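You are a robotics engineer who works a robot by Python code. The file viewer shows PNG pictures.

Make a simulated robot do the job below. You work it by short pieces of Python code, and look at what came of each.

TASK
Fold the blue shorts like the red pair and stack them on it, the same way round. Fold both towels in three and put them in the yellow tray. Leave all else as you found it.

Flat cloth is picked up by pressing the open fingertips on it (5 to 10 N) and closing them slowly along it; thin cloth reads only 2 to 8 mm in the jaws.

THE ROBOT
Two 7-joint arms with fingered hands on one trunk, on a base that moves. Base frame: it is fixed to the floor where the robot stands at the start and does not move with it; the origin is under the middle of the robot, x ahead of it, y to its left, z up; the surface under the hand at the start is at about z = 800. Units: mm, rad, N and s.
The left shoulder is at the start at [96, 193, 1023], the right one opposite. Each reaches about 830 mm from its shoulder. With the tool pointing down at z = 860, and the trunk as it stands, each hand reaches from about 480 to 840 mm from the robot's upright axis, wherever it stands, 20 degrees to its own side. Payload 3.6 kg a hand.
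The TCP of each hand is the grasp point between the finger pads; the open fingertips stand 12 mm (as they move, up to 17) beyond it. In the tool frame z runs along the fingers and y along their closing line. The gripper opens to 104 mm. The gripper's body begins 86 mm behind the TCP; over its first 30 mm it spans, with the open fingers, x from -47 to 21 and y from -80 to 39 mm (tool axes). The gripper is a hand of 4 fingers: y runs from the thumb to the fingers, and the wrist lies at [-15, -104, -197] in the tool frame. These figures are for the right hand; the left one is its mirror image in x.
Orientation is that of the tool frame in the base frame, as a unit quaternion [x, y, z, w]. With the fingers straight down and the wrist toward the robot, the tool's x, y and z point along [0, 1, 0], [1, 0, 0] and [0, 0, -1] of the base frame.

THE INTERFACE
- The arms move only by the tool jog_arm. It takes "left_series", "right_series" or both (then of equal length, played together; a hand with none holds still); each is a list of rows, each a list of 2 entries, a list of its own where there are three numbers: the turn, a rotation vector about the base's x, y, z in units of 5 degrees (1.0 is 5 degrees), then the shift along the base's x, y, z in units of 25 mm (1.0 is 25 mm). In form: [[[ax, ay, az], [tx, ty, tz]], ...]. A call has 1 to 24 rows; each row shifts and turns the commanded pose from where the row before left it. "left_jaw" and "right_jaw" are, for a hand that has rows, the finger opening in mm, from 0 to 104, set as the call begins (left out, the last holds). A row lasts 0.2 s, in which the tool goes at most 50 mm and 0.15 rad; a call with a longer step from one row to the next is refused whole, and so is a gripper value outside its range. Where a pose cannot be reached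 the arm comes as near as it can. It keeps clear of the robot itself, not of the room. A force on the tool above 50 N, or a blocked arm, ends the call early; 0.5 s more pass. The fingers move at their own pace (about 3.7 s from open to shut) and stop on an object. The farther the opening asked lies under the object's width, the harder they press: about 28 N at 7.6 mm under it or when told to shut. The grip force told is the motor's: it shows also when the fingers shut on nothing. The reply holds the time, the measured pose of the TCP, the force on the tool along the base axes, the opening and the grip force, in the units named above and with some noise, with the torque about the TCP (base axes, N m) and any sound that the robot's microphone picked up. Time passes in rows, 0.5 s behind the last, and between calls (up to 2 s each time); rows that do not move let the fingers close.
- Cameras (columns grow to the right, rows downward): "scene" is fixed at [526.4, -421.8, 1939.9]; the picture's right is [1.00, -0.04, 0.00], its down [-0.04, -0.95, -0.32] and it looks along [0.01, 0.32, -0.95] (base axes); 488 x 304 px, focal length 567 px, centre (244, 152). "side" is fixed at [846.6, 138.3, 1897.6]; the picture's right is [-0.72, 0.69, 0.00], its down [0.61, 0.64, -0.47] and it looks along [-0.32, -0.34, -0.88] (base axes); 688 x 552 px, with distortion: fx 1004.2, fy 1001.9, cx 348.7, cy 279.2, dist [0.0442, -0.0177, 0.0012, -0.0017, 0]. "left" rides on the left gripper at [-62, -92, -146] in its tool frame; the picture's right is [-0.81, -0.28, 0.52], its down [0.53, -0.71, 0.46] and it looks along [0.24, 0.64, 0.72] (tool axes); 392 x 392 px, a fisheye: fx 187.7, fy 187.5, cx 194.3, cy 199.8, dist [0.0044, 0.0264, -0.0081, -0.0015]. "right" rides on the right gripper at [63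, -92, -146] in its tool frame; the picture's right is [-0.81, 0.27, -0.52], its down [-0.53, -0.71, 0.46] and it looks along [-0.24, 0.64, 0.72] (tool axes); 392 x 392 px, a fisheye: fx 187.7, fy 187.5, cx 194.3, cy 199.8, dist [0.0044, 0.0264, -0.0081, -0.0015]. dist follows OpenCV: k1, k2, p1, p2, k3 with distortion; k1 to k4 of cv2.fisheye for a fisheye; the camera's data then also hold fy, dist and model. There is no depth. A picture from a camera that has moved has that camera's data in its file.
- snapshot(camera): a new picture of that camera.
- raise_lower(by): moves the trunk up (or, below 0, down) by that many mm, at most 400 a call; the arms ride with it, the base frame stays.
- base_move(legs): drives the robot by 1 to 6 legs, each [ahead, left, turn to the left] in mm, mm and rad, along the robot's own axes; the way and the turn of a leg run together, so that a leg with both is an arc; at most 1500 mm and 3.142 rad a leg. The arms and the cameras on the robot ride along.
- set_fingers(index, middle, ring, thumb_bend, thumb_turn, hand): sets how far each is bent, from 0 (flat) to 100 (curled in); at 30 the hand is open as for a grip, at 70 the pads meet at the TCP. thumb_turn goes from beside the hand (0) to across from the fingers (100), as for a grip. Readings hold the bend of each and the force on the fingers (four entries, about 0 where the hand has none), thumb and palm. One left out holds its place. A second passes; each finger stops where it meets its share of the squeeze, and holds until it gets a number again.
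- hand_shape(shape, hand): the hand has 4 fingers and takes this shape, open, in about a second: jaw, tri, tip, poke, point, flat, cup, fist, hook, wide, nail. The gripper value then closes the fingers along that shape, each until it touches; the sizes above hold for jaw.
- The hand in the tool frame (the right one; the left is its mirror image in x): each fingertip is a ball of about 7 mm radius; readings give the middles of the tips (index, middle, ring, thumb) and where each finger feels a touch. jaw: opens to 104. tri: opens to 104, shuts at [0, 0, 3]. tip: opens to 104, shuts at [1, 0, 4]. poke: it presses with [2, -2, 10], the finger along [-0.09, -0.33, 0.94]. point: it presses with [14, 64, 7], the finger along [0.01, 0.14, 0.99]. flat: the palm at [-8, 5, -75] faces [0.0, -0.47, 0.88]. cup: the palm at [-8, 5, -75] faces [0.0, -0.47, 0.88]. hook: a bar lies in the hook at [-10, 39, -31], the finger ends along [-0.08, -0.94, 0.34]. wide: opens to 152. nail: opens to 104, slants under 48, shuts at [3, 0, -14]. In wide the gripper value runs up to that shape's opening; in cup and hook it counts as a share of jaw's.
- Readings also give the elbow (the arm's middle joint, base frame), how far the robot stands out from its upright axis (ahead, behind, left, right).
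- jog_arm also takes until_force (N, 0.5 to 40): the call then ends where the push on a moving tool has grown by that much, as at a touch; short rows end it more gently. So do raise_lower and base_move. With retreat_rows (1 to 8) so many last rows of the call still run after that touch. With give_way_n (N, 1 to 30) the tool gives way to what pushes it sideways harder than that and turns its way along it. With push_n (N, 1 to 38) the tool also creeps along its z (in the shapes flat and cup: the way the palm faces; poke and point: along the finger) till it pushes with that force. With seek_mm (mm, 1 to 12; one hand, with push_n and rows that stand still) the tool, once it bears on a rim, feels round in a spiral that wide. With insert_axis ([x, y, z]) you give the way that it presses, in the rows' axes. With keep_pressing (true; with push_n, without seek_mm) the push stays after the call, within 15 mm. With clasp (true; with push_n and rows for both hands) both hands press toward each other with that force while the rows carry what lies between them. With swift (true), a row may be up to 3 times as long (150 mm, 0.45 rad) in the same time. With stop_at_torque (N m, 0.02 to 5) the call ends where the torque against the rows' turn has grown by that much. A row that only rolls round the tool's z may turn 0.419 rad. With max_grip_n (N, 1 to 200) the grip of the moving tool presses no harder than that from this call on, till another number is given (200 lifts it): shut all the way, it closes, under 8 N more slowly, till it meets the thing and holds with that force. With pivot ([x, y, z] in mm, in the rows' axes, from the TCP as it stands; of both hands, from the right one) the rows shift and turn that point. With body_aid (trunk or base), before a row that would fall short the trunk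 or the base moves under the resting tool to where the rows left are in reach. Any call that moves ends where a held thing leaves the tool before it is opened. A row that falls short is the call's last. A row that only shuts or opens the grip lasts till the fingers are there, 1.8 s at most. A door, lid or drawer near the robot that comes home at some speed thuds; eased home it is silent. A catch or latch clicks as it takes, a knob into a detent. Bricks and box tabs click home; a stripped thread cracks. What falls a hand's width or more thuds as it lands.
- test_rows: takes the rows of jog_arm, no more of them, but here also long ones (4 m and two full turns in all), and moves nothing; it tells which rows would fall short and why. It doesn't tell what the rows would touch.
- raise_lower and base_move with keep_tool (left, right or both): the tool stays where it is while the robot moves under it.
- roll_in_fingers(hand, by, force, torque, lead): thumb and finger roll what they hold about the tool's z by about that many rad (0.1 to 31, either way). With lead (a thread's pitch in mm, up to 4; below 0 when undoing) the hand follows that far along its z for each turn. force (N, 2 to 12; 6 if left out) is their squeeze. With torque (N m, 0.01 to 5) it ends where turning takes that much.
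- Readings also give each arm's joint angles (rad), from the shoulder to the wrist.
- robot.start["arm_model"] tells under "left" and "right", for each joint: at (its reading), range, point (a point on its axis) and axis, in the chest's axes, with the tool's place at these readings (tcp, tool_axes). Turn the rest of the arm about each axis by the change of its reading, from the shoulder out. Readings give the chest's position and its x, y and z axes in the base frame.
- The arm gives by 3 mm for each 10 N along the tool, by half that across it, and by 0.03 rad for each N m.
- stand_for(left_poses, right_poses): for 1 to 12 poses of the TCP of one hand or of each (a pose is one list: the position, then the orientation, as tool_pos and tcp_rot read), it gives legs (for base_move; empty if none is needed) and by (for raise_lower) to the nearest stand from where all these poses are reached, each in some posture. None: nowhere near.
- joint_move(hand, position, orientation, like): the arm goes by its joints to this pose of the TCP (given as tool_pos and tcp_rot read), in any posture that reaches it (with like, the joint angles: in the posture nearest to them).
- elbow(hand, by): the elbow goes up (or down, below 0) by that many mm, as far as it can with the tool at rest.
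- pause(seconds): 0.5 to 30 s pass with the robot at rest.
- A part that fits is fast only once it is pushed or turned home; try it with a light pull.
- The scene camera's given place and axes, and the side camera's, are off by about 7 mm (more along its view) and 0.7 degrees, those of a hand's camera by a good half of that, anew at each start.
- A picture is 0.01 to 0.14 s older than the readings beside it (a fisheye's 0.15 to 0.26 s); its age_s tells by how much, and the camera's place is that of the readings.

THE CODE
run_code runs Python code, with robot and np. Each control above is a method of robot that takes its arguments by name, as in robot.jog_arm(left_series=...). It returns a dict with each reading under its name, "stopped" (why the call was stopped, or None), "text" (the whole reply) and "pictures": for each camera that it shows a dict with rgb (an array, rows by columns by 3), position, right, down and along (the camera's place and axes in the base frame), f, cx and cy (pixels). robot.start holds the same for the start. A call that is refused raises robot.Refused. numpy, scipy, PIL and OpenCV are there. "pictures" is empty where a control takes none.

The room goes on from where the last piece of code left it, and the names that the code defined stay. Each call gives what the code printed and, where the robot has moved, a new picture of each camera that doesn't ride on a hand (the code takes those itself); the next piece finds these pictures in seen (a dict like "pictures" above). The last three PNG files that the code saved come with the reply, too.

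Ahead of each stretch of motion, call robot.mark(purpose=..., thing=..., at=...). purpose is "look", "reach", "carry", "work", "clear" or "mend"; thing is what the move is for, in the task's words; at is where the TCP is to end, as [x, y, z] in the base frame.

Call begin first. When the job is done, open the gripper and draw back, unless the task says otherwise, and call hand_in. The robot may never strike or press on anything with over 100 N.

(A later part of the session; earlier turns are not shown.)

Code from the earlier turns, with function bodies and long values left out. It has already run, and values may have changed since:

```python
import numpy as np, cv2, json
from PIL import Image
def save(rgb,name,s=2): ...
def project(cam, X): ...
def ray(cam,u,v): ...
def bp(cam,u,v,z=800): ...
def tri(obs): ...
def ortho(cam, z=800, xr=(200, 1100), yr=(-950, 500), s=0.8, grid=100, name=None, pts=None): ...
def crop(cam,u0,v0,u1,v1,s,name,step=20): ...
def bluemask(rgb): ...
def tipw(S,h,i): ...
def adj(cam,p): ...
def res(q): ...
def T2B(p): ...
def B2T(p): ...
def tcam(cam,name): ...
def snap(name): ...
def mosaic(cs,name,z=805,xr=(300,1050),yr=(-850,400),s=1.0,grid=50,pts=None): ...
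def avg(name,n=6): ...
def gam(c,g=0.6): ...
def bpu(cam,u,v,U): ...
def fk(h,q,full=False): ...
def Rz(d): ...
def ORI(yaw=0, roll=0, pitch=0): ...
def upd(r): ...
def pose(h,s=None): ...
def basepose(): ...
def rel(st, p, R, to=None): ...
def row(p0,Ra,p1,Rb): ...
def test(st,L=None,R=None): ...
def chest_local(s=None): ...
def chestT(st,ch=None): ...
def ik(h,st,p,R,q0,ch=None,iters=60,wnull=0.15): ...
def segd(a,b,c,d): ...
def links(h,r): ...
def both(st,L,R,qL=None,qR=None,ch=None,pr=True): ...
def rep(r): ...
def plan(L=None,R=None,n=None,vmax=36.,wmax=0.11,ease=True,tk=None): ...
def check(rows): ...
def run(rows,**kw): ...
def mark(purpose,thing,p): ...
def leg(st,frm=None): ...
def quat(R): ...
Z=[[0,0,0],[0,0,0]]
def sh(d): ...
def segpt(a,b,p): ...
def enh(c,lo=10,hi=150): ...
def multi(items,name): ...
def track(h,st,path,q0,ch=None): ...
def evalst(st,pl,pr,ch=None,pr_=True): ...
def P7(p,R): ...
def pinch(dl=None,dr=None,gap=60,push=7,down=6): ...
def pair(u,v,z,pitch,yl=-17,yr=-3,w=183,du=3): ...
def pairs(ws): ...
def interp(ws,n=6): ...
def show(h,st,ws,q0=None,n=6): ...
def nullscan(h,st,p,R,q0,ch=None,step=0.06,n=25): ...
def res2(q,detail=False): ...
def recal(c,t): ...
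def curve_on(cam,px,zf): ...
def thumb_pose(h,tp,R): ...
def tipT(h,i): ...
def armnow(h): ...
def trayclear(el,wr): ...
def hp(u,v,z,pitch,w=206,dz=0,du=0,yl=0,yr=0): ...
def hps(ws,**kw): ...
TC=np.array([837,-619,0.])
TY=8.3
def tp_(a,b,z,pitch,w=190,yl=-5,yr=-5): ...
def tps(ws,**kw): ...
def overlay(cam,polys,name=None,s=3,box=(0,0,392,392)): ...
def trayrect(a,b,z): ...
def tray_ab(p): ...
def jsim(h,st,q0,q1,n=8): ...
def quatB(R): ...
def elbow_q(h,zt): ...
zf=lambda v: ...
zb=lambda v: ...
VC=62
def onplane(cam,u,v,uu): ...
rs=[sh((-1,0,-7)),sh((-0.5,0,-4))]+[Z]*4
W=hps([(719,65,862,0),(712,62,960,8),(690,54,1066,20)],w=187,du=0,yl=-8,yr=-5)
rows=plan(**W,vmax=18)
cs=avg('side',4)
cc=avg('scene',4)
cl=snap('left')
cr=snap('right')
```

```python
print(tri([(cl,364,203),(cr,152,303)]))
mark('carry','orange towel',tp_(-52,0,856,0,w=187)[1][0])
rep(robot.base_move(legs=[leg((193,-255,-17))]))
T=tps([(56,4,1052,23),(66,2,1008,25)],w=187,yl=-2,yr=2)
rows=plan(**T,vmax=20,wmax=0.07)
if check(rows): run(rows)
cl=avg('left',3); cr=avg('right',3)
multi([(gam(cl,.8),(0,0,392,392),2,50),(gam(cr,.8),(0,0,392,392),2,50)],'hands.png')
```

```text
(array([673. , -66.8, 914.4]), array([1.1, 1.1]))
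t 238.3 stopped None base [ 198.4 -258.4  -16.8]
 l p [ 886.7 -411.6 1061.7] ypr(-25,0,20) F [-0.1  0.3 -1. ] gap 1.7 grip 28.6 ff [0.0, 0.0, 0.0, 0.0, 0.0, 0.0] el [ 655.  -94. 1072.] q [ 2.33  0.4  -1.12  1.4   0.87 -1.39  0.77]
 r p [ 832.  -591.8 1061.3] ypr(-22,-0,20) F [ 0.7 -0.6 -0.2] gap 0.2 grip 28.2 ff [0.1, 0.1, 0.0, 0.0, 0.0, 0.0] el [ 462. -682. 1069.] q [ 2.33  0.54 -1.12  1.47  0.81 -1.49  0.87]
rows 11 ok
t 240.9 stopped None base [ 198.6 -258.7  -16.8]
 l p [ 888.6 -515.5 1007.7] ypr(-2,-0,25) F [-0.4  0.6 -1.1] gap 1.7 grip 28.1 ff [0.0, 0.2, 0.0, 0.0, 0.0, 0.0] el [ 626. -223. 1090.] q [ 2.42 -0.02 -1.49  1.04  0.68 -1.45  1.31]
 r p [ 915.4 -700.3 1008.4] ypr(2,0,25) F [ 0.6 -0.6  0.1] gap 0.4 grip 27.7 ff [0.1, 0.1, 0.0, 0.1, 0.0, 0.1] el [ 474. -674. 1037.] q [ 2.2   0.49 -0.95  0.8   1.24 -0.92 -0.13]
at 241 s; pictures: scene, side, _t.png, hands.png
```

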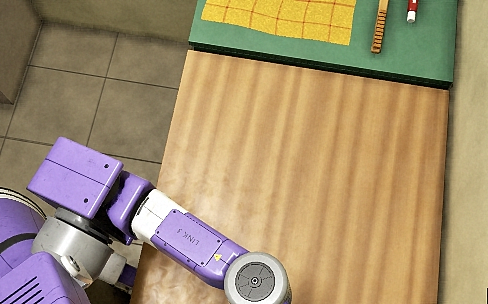

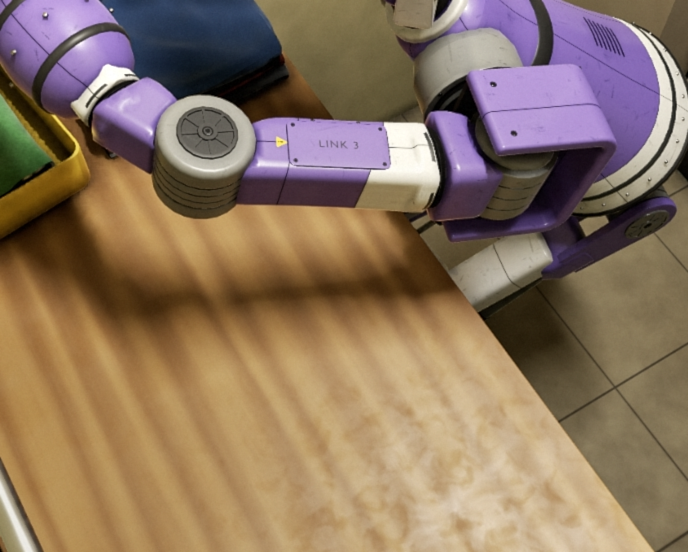

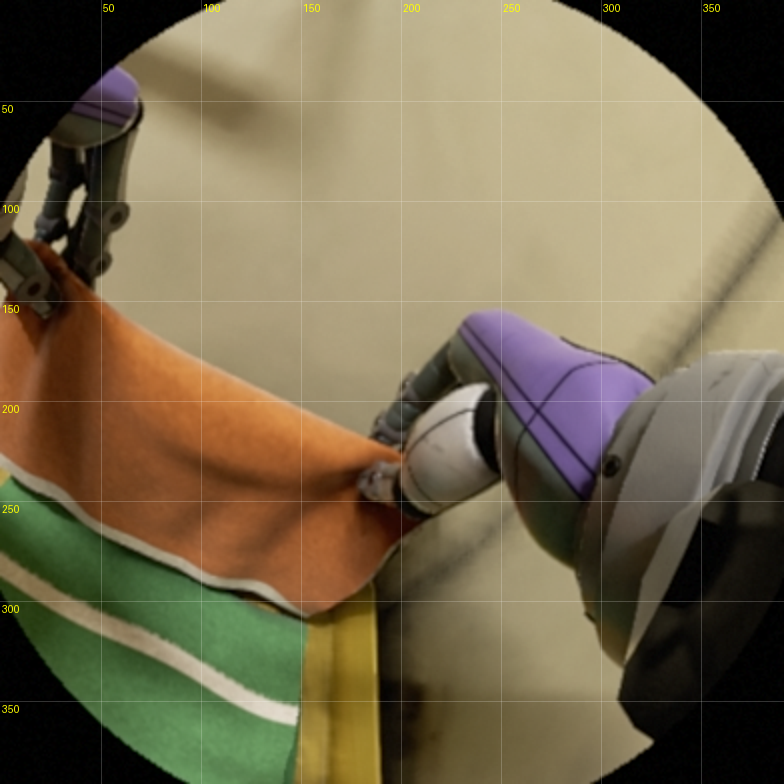

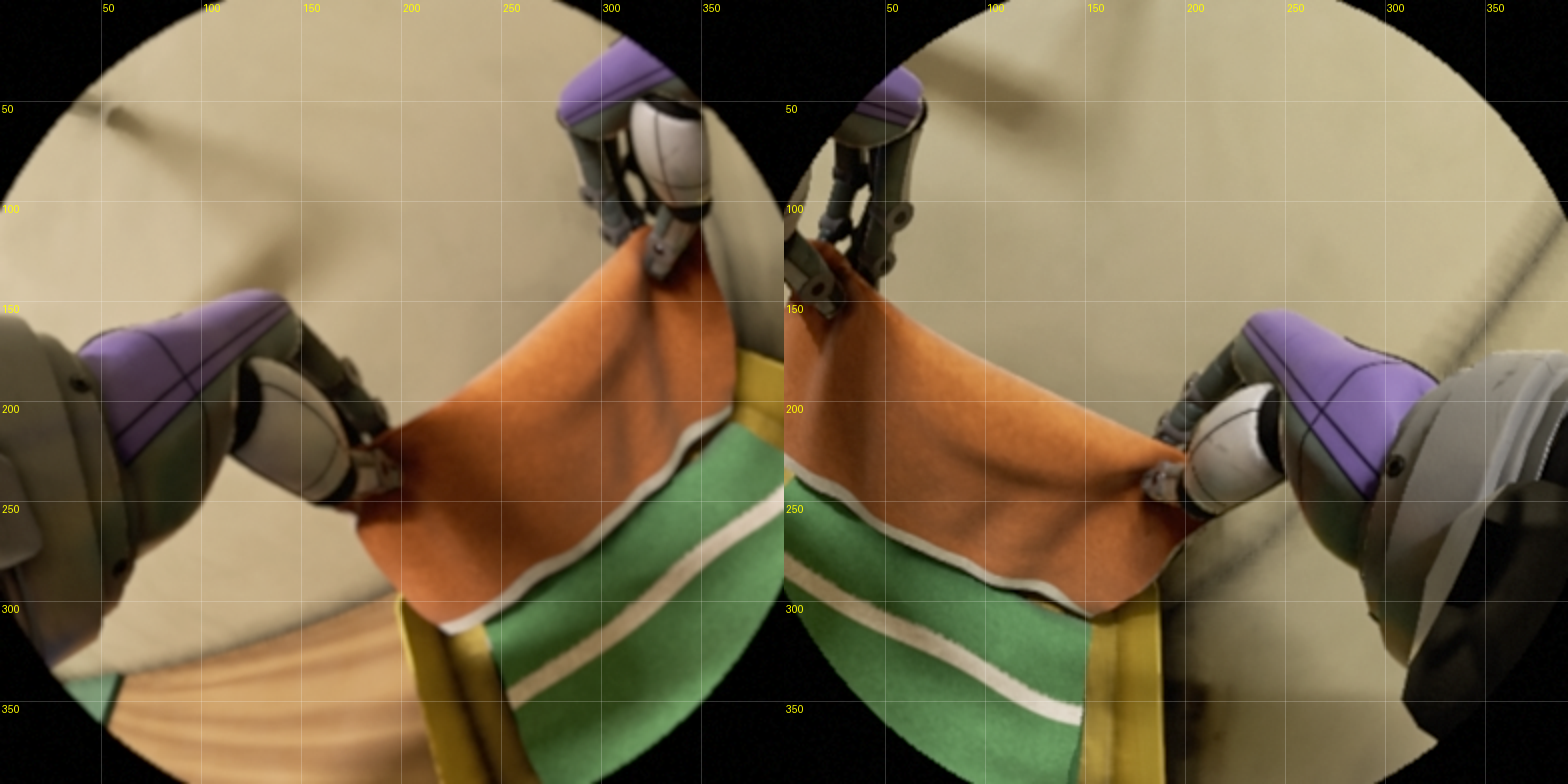

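```python
X,r=tri([(cl,365,205),(cr,153,307)]); print('hem R',tray_ab(X),r)
print([tray_ab(bp(cl,u,v,858)).tolist() for u,v in [(221,315),(250,302),(270,286),(300,268),(325,245),(345,220),(365,205)]])
print([tray_ab(bp(cr,u,v,858)).tolist() for u,v in [(2,233),(25,247),(50,265),(75,278),(100,292),(125,296),(153,307)]])
# green stripe height from both cameras
sl=[(256,350),(280,336),(300,322),(320,305),(340,287),(360,268),(380,253)]; sr=[(3,284),(25,298),(50,311),(75,322),(100,338),(125,351),(147,357)]
for z in (815,822,830):
    A=np.array([tray_ab(bp(cl,u,v,z)) for u,v in sl]); B=np.array([tray_ab(bp(cr,u,v,z)) for u,v in sr]); print(z,A[:,:2].tolist(),B[:,:2].tolist())
```

```text
hem R [  54. -123.  861.] [1.6 1.6]
[[64.0, 152.0, 858.0], [58.0, 104.0, 858.0], [61.0, 68.0, 858.0], [54.0, 19.0, 858.0], [56.0, -30.0, 858.0], [62.0, -82.0, 858.0], [54.0, -124.0, 858.0]]
[[56.0, 122.0, 858.0], [58.0, 81.0, 858.0], [54.0, 37.0, 858.0], [54.0, -2.0, 858.0], [50.0, -41.0, 858.0], [60.0, -78.0, 858.0], [57.0, -124.0, 858.0]]
815 [[3.0, 136.0], [3.0, 96.0], [4.0, 62.0], [7.0, 26.0], [8.0, -13.0], [7.0, -54.0], [-2.0, -93.0]] [[8.0, 93.0], [8.0, 55.0], [8.0, 15.0], [8.0, -24.0], [-2.0, -64.0], [-11.0, -104.0], [-13.0, -139.0]]
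822 [[1.0, 134.0], [1.0, 95.0], [2.0, 62.0], [4.0, 26.0], [5.0, -11.0], [4.0, -51.0], [-4.0, -89.0]] [[6.0, 90.0], [6.0, 53.0], [6.0, 14.0], [6.0, -23.0], [-4.0, -63.0], [-13.0, -102.0], [-15.0, -136.0]]
830 [[-2.0, 132.0], [-1.0, 94.0], [-1.0, 62.0], [2.0, 27.0], [3.0, -9.0], [2.0, -48.0], [-6.0, -85.0]] [[4.0, 88.0], [3.0, 51.0], [4.0, 13.0], [4.0, -23.0], [-6.0, -61.0], [-14.0, -99.0], [-16.0, -133.0]]
at 241 s; pictures: none, as the robot has not moved
```

```python
T=tps([(75,-7,995,25),(61,-8,971,22),(0,-8,908,10),(-52,-8,855,0)],w=187,yl=-2,yr=2)
rows=plan(**T,vmax=17,wmax=0.07)
if check(rows): run(rows)
cl=snap('left'); cr=snap('right')
multi([(gam(cl,.8),(0,0,392,392),2,50),(gam(cr,.8),(0,0,392,392),2,50)],'hands.png')
```

```text
rows 16 ok
t 245.5 stopped None base [ 198.6 -258.7  -16.8]
 l p [ 773.  -542.2  855. ] ypr(-2,0,0) F [ 0.1 -0.2  0. ] gap 2.1 grip 27.8 ff [0.0, 0.0, 0.0, 0.1, 0.0, 0.0] el [ 628. -238. 1030.] q [ 2.22 -0.06 -1.5   1.18  0.9  -1.59  1.47]
 r p [ 800.6 -727.1  854.3] ypr(2,0,-0) F [ 0.2  0.1 -0.1] gap 0.8 grip 28.0 ff [0.0, 0.0, 0.0, 0.1, 0.0, 0.1] el [ 416. -724.  985.] q [ 2.    0.73 -1.04  1.13  1.26 -1.19 -0.02]
at 245 s; pictures: scene, side, _t.png, hands.png
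```

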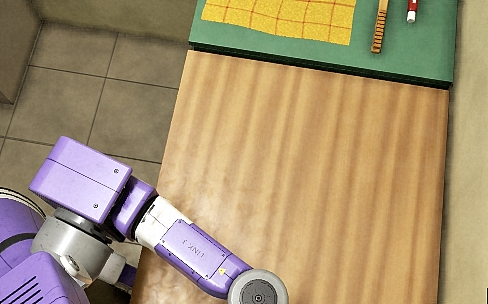

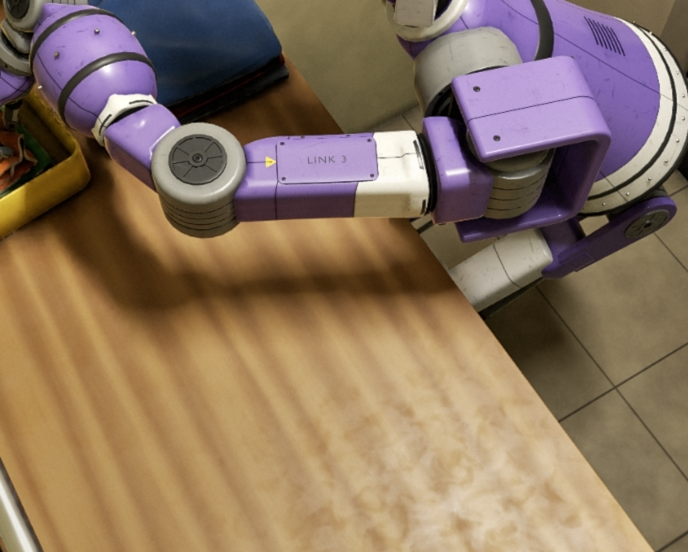

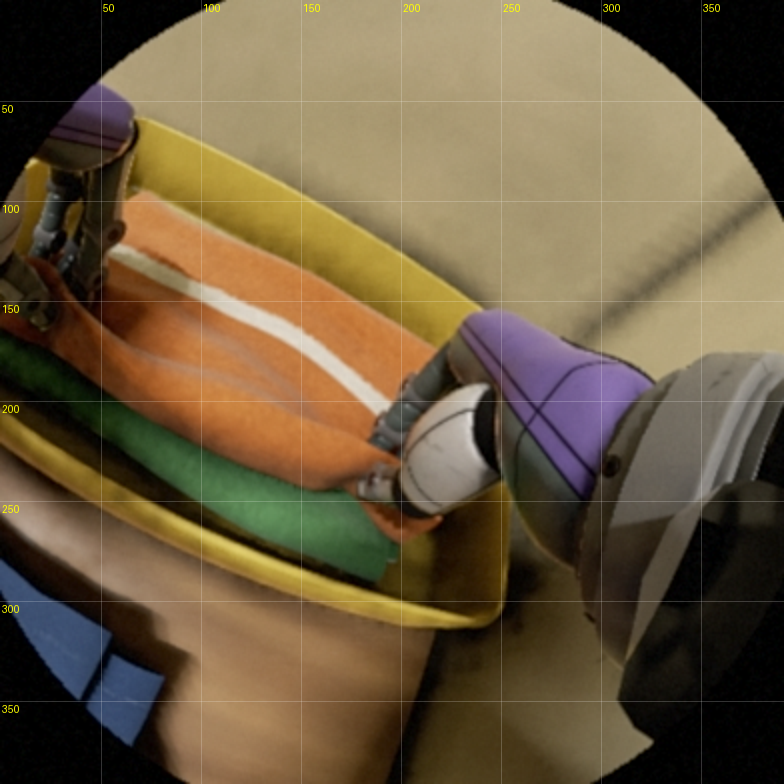

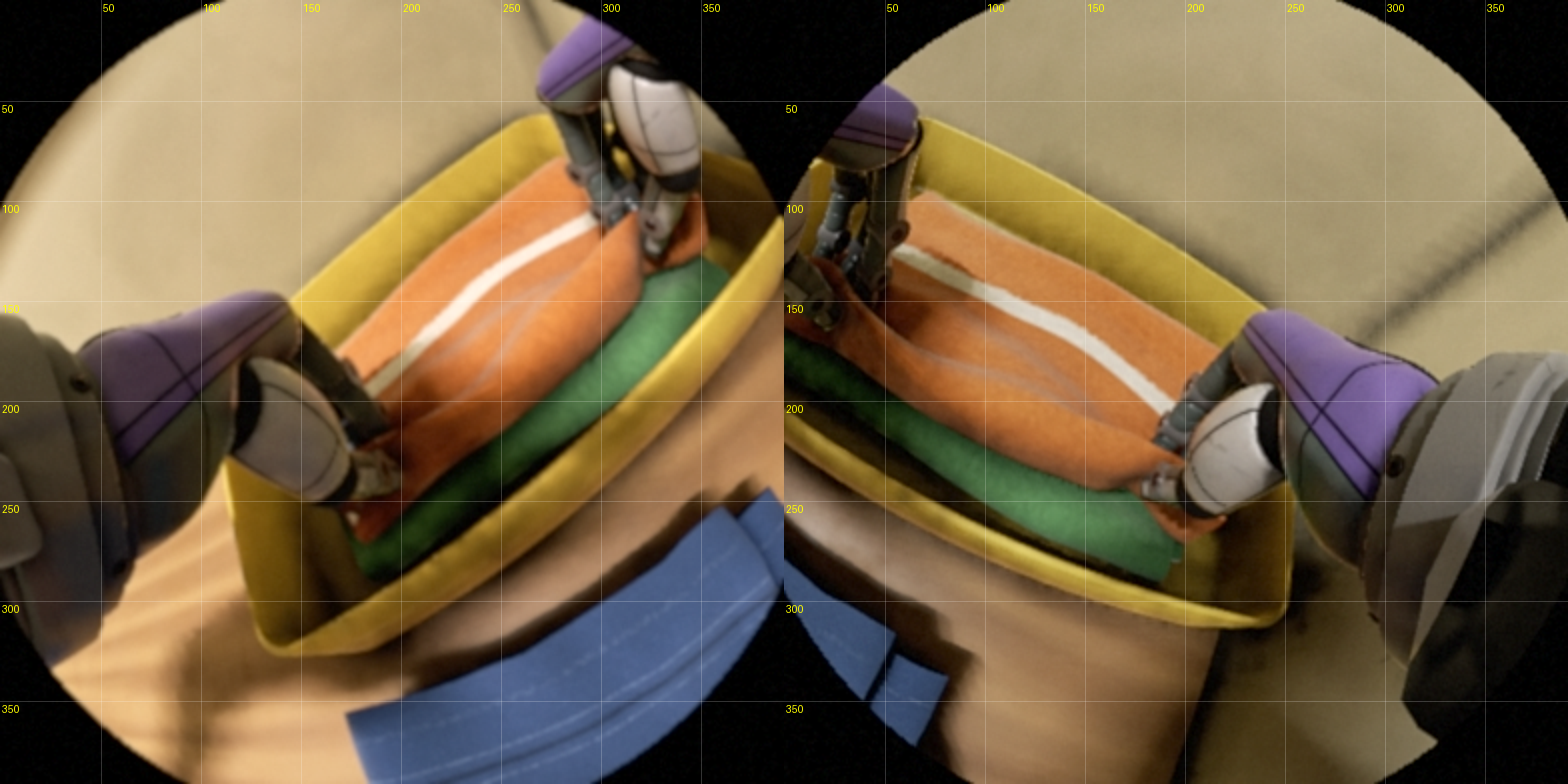

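```python
mark('clear','orange towel',tp_(-55,25,990,14,w=187)[1][0])
T=tps([(-59,-8,853,0),(-59,-8,862,0)],w=187,yl=-2,yr=2)
rows=plan(**T,n=6,ease=False,tk=[0,0.4,1])
run(rows,left_jaw=26,right_jaw=26)
T=tps([(-58,-6,905,0),(-52,28,992,14)],w=187,yl=-4,yr=0)
rows=plan(**T,vmax=26)
if check(rows): run(rows,left_jaw=50,right_jaw=50)
cl=avg('left',5); cr=avg('right',5)
multi([(gam(cl,.8),(170,100,392,360),3.4,50),(gam(cr,.8),(0,120,230,360),3.4,50)],'hands.png')
mosaic([cr,cl],'m.png',z=838,xr=(680,1000),yr=(-830,-410),s=2.4)
```

```text
t 247.1 stopped None base [ 198.6 -258.7  -16.8]
 l p [ 766.7 -542.4  861.8] ypr(-2,-0,0) F [ 0.  -0.1 -0.5] gap 23.9 grip 0.2 ff [0.0, 0.0, 0.0, 0.0, 0.0, 0.0] el [ 628. -238. 1033.] q [ 2.23 -0.06 -1.48  1.2   0.91 -1.61  1.47]
 r p [ 792.7 -728.1  862.2] ypr(2,-0,-0) F [ 0.   0.  -0.5] gap 26.7 grip 0.0 ff [0.0, 0.0, 0.1, 0.1, 0.1, 0.0] el [ 410. -728.  987.] q [ 2.    0.76 -1.04  1.17  1.27 -1.21 -0.  ]
rows 7 ok
t 249.0 stopped None base [ 198.6 -258.7  -16.8]
 l p [ 768.2 -506.5  992.4] ypr(-4,0,14) F [-0.2  0.4 -0.5] gap 48.3 grip 0.2 ff [0.1, 0.0, 0.0, 0.1, 0.0, 0.0] el [ 630. -195. 1116.] q [ 2.51  0.07 -1.5   1.44  0.96 -1.7   1.5 ]
 r p [ 795.1 -690.8  992.1] ypr(0,-0,14) F [ 0.1 -0.5 -0.2] gap 48.3 grip 0.1 ff [0.0, 0.0, 0.0, 0.0, 0.0, 0.1] el [ 392. -741. 1020.] q [ 2.13  0.83 -0.98  1.43  1.22 -1.21  0.24]
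at 249 s; pictures: scene, side, _t.png, hands.png, m.png
```

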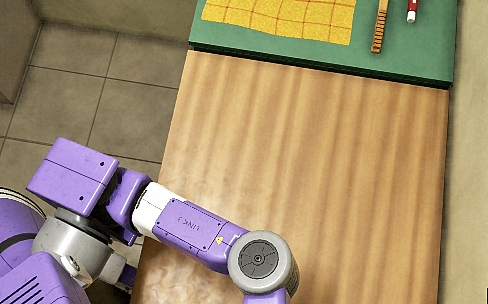

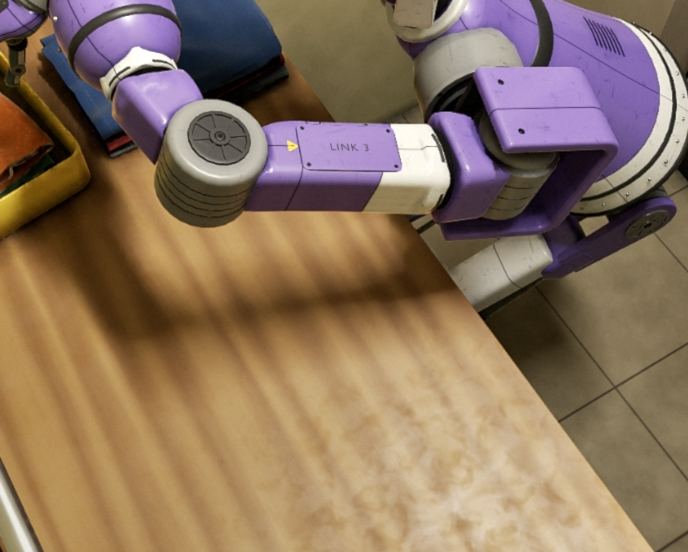

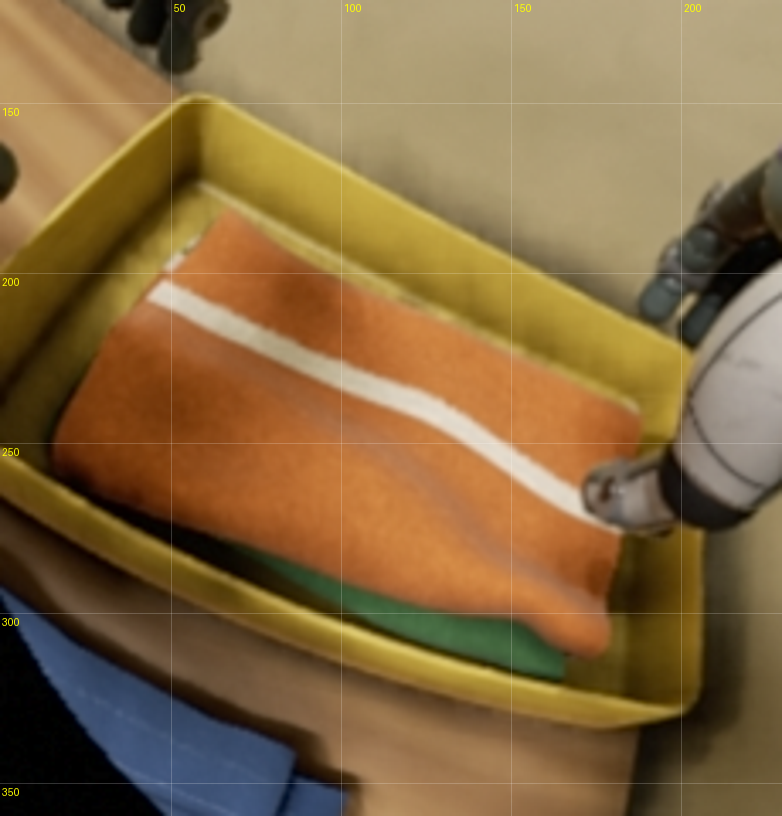

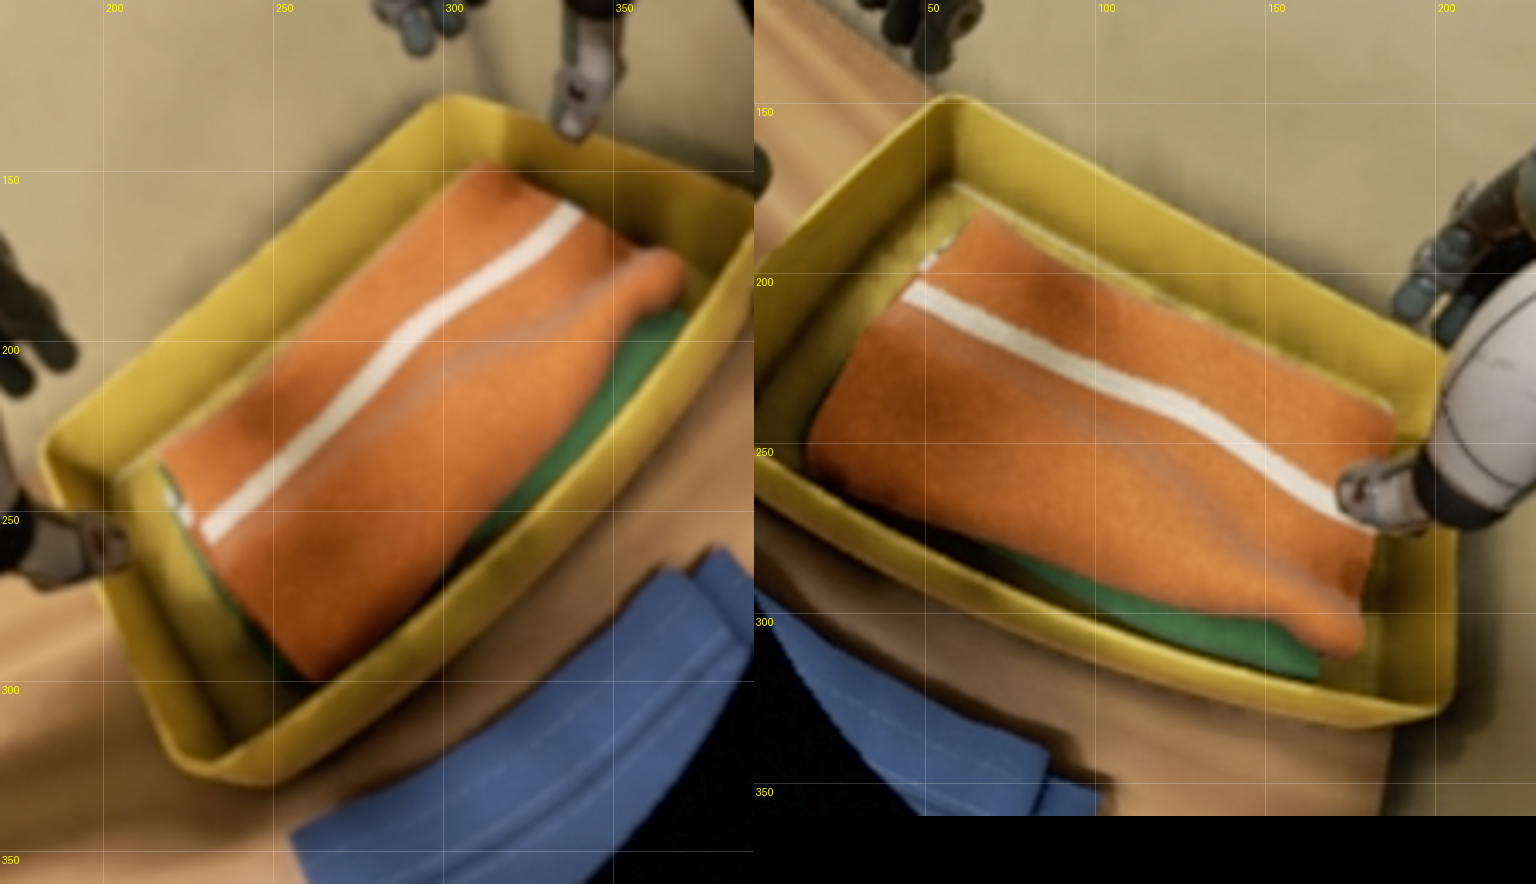

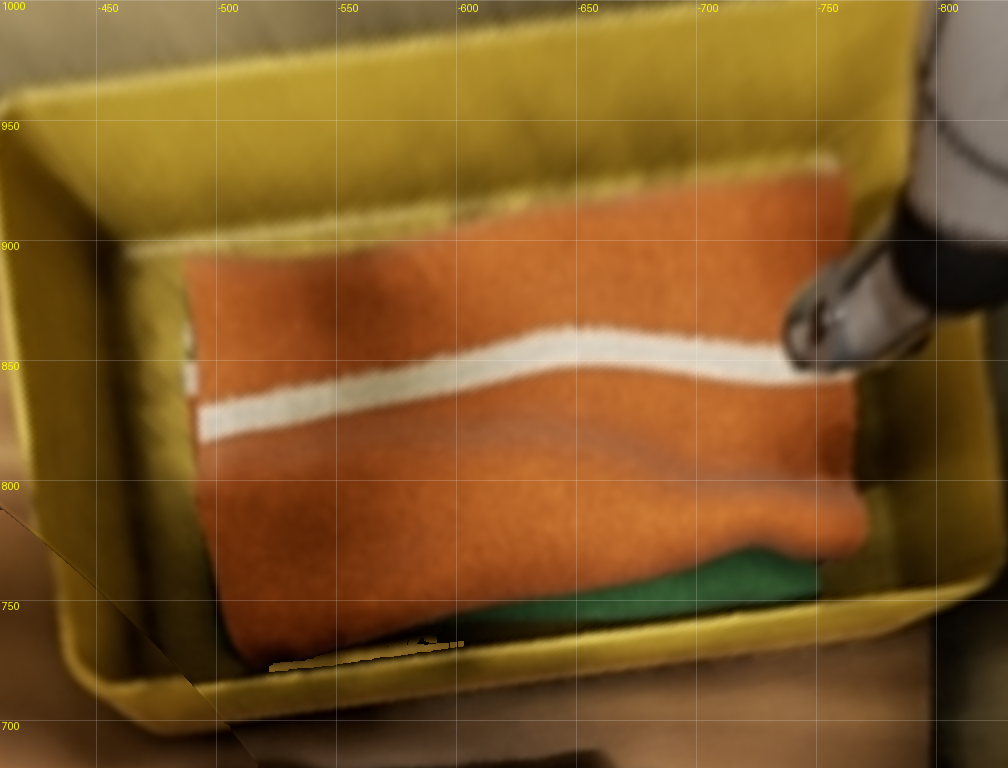

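```python
cl=avg('left',10); cr=avg('right',10); cs=avg('side',10)
multi([(enh(cl,0,190),(205,135,385,315),4.5,10),(enh(cr,0,190),(5,165,195,330),4.2,10)],'a.png')
crop(enh(cs,0,160),0,60,110,240,6,'b.png',10)
for n,o in dict(stripeL=[(cl,229,257),(cr,44,205)],farL=[(cl,216,233),(cr,67,181)],farR=[(cl,312,147),(cr,188,241)],nearR=[(cl,369,180),(cr,175,309)],nearL=[(cl,262,300),(cr,15,252)],hemL=[(cl,223,250),(cr,50,197)]).items():
    X,r=tri(o); print(n,tray_ab(X),r)
```

```text
stripeL [  1. 126. 845.] [2. 2.]
farL [ 78. 124. 833.] [0.2 0.2]
farR [  57. -145.  853.] [1.2 1.2]
nearR [ -85. -131.  847.] [0.4 0.4]
nearL [-93. 123. 841.] [0.6 0.6]
hemL [ 24. 129. 840.] [2.5 2.5]
at 249 s; pictures: _t.png, a.png, b.png
```

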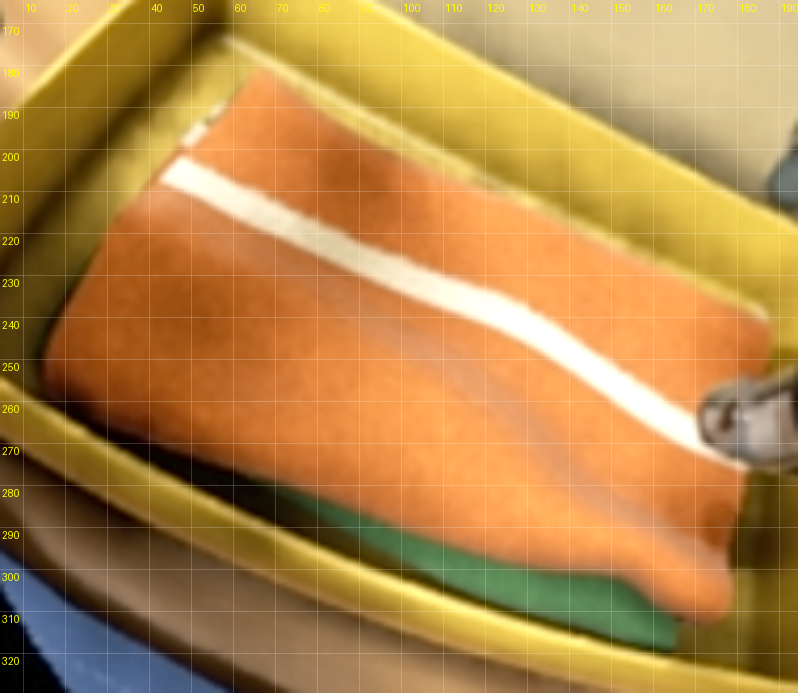

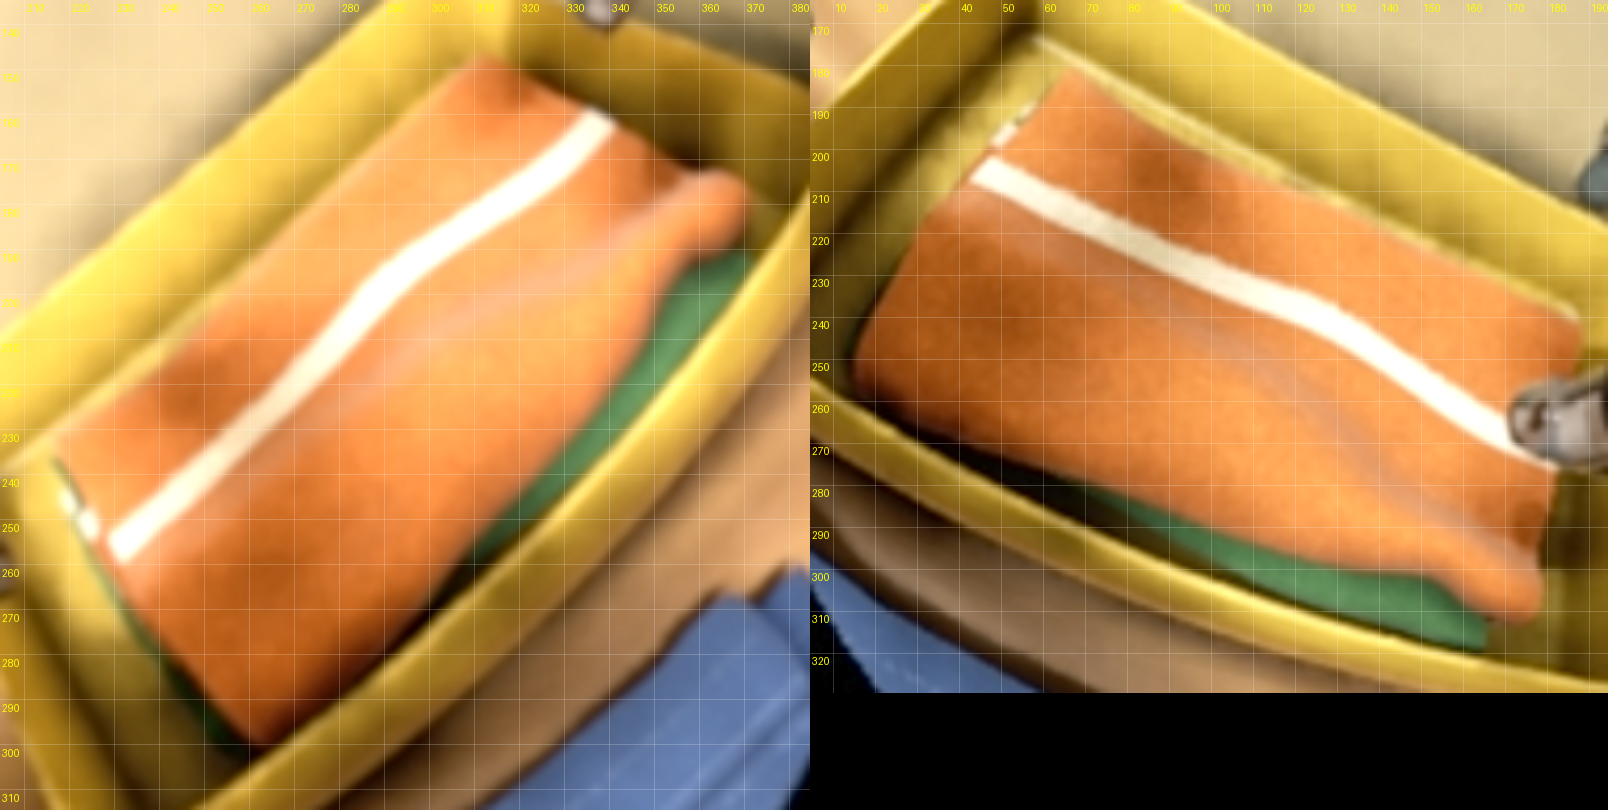

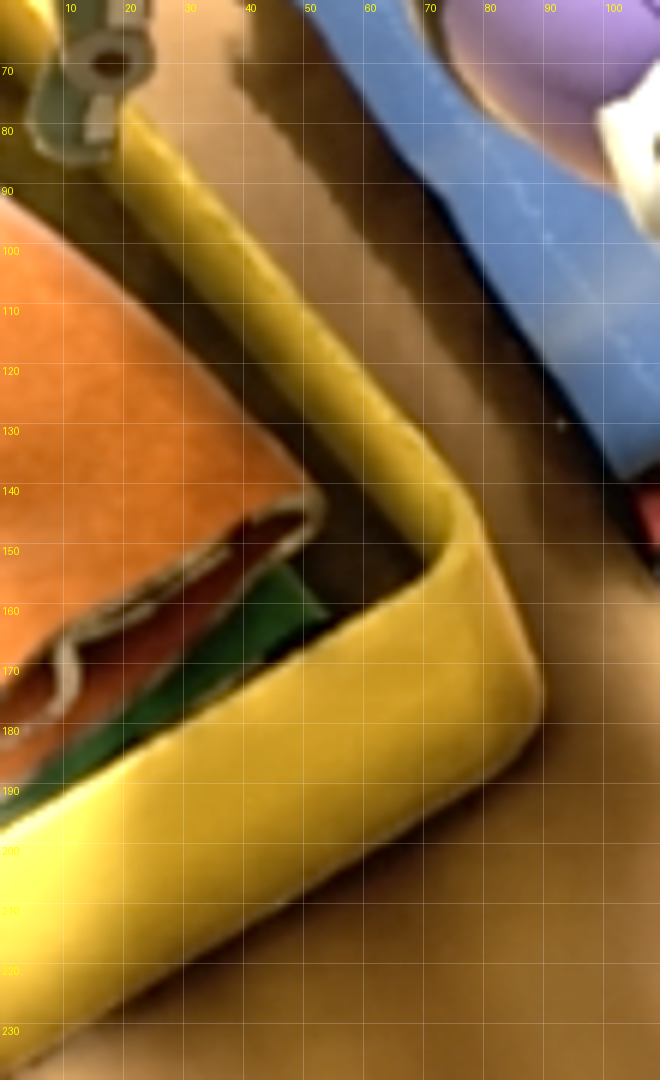

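```python
def match(camA,ptsA,camB,curveB,rng=(120,420)):
    c=np.array(curveB,float); tt=np.linspace(0,len(c)-1,300); C=np.c_[np.interp(tt,range(len(c)),c[:,0]),np.interp(tt,range(len(c)),c[:,1])]
    for u,v in ptsA:
        d=ray(camA,u,v); T=np.linspace(*rng,900); P=camA['position']+T[:,None]*d; q=project(camB,P)
        D=np.linalg.norm(q[:,None]-C[None],axis=2).min(1); i=D.argmin(); print((u,v),tray_ab(P[i]),D[i].round(1))
print('top layer left edge')
match(cl,[(258,296),(250,287),(244,279),(238,271),(232,262)],cs,[(52,143),(40,146),(25,157),(10,165),(0,172)])
def onb(cam,u,v,b):
    d=ray(cam,u,v); n=Rz(TY)@np.array([0,1,0.]); t=(b-(cam['position']-TC)@n)/(d@n); return tray_ab(cam['position']+t*d)
print('side pts on b=125:',[onb(cs,u,v,125).tolist() for u,v in [(52,143),(40,146),(25,157),(10,165),(0,172),(11,173),(8,180),(0,184),(38,151),(48,151),(25,168),(0,193)]])
print('stripe'); match(cl,[(240,247),(260,229),(280,207),(295,193),(310,183),(325,173),(336,162)],cr,[(44,205),(70,216),(100,230),(125,240),(145,253),(165,267),(182,273)])
print('hump shading line'); match(cl,[(270,233),(285,222),(300,211),(320,200),(340,189),(355,178)],cr,[(50,218),(80,233),(100,245),(120,259),(140,277),(160,288),(175,298)])
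print('near outline'); match(cl,[(300,268),(320,247),(335,229),(346,212),(352,196),(360,189)],cr,[(30,266),(70,280),(100,293),(125,300),(150,301),(162,309),(172,312)])
```

```text
top layer left edge
(258, 296) [-85. 124. 840.] 0.1
(250, 287) [-67. 126. 845.] 0.1
(244, 279) [-49. 127. 844.] 0.1
(238, 271) [-32. 127. 846.] 0.0
(232, 262) [-14. 127. 851.] 5.3
side pts on b=125: [[-92.0, 125.0, 838.0], [-77.0, 125.0, 845.0], [-54.0, 125.0, 842.0], [-33.0, 125.0, 844.0], [-19.0, 125.0, 842.0], [-30.0, 125.0, 829.0], [-23.0, 125.0, 820.0], [-12.0, 125.0, 821.0], [-72.0, 125.0, 839.0], [-84.0, 125.0, 828.0], [-48.0, 125.0, 823.0], [-6.0, 125.0, 806.0]]
stripe
(240, 247) [-34.  98. 897.] 0.0
(260, 229) [ -5.  57. 859.] 0.0
(280, 207) [-31.  21. 902.] 0.0
(295, 193) [-11. -22. 874.] 0.0
(310, 183) [-14. -55. 868.] 0.0
(325, 173) [-24. -85. 871.] 0.1
(336, 162) [ -35. -106.  883.] 0.0
hump shading line
(270, 233) [-29.  52. 867.] 0.0
(285, 222) [-23.  20. 853.] 0.1
(300, 211) [-34.  -7. 861.] 0.1
(320, 200) [-45. -43. 859.] 0.1
(340, 189) [-49. -91. 840.] 0.1
(355, 178) [ -63. -119.  850.] 0.1
near outline
(300, 268) [-93.  53. 841.] 0.0
(320, 247) [-92.  11. 842.] 0.0
(335, 229) [-101.  -12.  873.] 0.0
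(346, 212) [-107.  -28.  900.] 0.1
(352, 196) [-125.  -13.  959.] 0.0
(360, 189) [-96. -80. 882.] 0.1
at 249 s; pictures: none, as the robot has not moved
```

```python
def avgf(name,n):
    cs_=[snap(name) for i in range(n)]; c=dict(cs_[-1]); c['rgb']=np.mean([np.asarray(k['rgb'],float) for k in cs_],0); return c
fl_=avgf('left',40); fr_=avgf('right',40)
A,B=np.meshgrid(np.arange(110,-111,-1.0),np.arange(170,-171,-1.0),indexing='ij')
def tortho(c,z):
    P=TC+np.stack([A,B,np.full_like(A,z)],-1)@Rz(TY).T; q=project(c,P.reshape(-1,3)).reshape(A.shape+(2,)).astype(np.float32)
    return cv2.remap(np.log(c['rgb'][...,0].astype(np.float32)+c['rgb'][...,1].astype(np.float32)+5),q[...,0],q[...,1],cv2.INTER_CUBIC)
zs=np.arange(810,890,2.0); S=[]
for z in zs:
    a=tortho(fl_,z); b=tortho(fr_,z)
    hp_=lambda x: (lambda g: g-cv2.GaussianBlur(g,(0,0),sigmaX=5,sigmaY=0.1))(cv2.GaussianBlur(x,(0,0),1.2))
    a=hp_(a); b=hp_(b); G=lambda x: cv2.GaussianBlur(x,(0,0),sigmaX=16,sigmaY=7)
    a=np.clip(a,-.03,.03); b=np.clip(b,-.03,.03)
    S.append(G(a*b)/np.sqrt(G(a*a)*G(b*b)+1e-12))
S=np.array(S); Zm=zs[S.argmax(0)]; Cm=S.max(0)
np.set_printoptions(linewidth=200)
print('b:     ',list(range(110,-130,-25)))
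for a0 in range(70,-95,-15): print('a %4d'%a0,[ '%d(%.1f)'%(Zm[110-a0,170-b0],Cm[110-a0,170-b0]) for b0 in range(110,-130,-25)])
print(tray_ab(tri([(cl,338,161),(cr,182,273)])[0]))
```

```text
b:      [110, 85, 60, 35, 10, -15, -40, -65, -90, -115]
a   70 ['834(0.6)', '810(0.5)', '818(0.5)', '826(0.3)', '888(0.3)', '874(0.4)', '858(0.3)', '858(0.3)', '886(0.1)', '888(0.3)']
a   55 ['838(0.7)', '824(0.8)', '828(0.8)', '832(0.6)', '838(0.5)', '838(0.7)', '840(0.8)', '842(0.7)', '842(0.7)', '844(0.6)']
a   40 ['830(0.6)', '830(0.8)', '832(0.8)', '834(0.7)', '836(0.6)', '840(0.7)', '840(0.8)', '840(0.8)', '838(0.8)', '834(0.5)']
a   25 ['832(0.7)', '834(0.7)', '836(0.7)', '838(0.7)', '838(0.7)', '840(0.8)', '840(0.8)', '840(0.8)', '840(0.7)', '840(0.3)']
a   10 ['832(0.7)', '836(0.8)', '836(0.8)', '838(0.8)', '840(0.7)', '840(0.8)', '840(0.8)', '842(0.8)', '842(0.6)', '840(0.2)']
a   -5 ['836(0.5)', '840(0.7)', '842(0.7)', '842(0.6)', '842(0.6)', '840(0.7)', '840(0.8)', '842(0.9)', '842(0.7)', '832(0.3)']
a  -20 ['844(0.3)', '846(0.6)', '848(0.6)', '848(0.6)', '848(0.6)', '846(0.5)', '844(0.6)', '842(0.9)', '840(0.8)', '838(0.6)']
a  -35 ['844(0.6)', '850(0.7)', '852(0.8)', '852(0.7)', '854(0.6)', '854(0.6)', '850(0.6)', '846(0.7)', '844(0.8)', '846(0.7)']
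a  -50 ['840(0.8)', '848(0.7)', '852(0.8)', '854(0.8)', '858(0.8)', '858(0.8)', '856(0.7)', '852(0.5)', '846(0.7)', '842(0.7)']
a  -65 ['840(0.7)', '850(0.7)', '852(0.8)', '854(0.8)', '858(0.8)', '856(0.7)', '858(0.7)', '858(0.6)', '852(0.4)', '850(0.5)']
a  -80 ['840(0.7)', '852(0.5)', '854(0.4)', '856(0.5)', '854(0.5)', '852(0.5)', '852(0.5)', '830(0.5)', '862(0.7)', '858(0.7)']
[ -15. -138.  850.]
at 249 s; pictures: none, as the robot has not moved
```

```python
tg=(30,40,-12)
mark('clear','orange towel',rel(basepose(),*pose('right'),to=tg)[0])
rep(robot.base_move(legs=[leg(tg)]))
cs=avg('side',6); cc=avg('scene',6); cr=avg('right',6)
crop(cs,0,0,320,260,3.5,'a.png',0)
crop(gam(cr,.85),130,170,392,392,3.5,'b.png',0)
s0=robot.start['pictures']
I=Image.new('RGB',(976,304)); I.paste(Image.fromarray(np.asarray(s0['scene']['rgb']).astype(np.uint8)),(0,0)); I.paste(Image.fromarray(cc['rgb']),(488,0))
J=Image.new('RGB',(1376,552+304)); J.paste(Image.fromarray(np.asarray(s0['side']['rgb']).astype(np.uint8)),(0,0)); J.paste(Image.fromarray(cs['rgb']),(688,0)); J.paste(I,(0,552)); J.save('c.png')
```

```text
t 252.0 stopped None base [ 26.4  36.9 -11.7]
 l p [ 615.4 -157.2  992.4] ypr(1,0,14) F [ 0.   0.3 -0.6] gap 48.3 grip 0.0 ff [0.0, 0.0, 0.1, 0.0, 0.0, 0.0] el [ 449.  140. 1116.] q [ 2.51  0.07 -1.5   1.45  0.96 -1.7   1.5 ]
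 r p [ 659.5 -338.7  992. ] ypr(5,-0,14) F [ 0.4 -0.2  0.1] gap 48.3 grip 0.0 ff [0.1, 0.0, 0.1, 0.0, 0.0, 0.0] el [ 263. -425. 1020.] q [ 2.13  0.83 -0.98  1.43  1.22 -1.21  0.23]
at 252 s; pictures: scene, side, a.png, b.png, c.png
```

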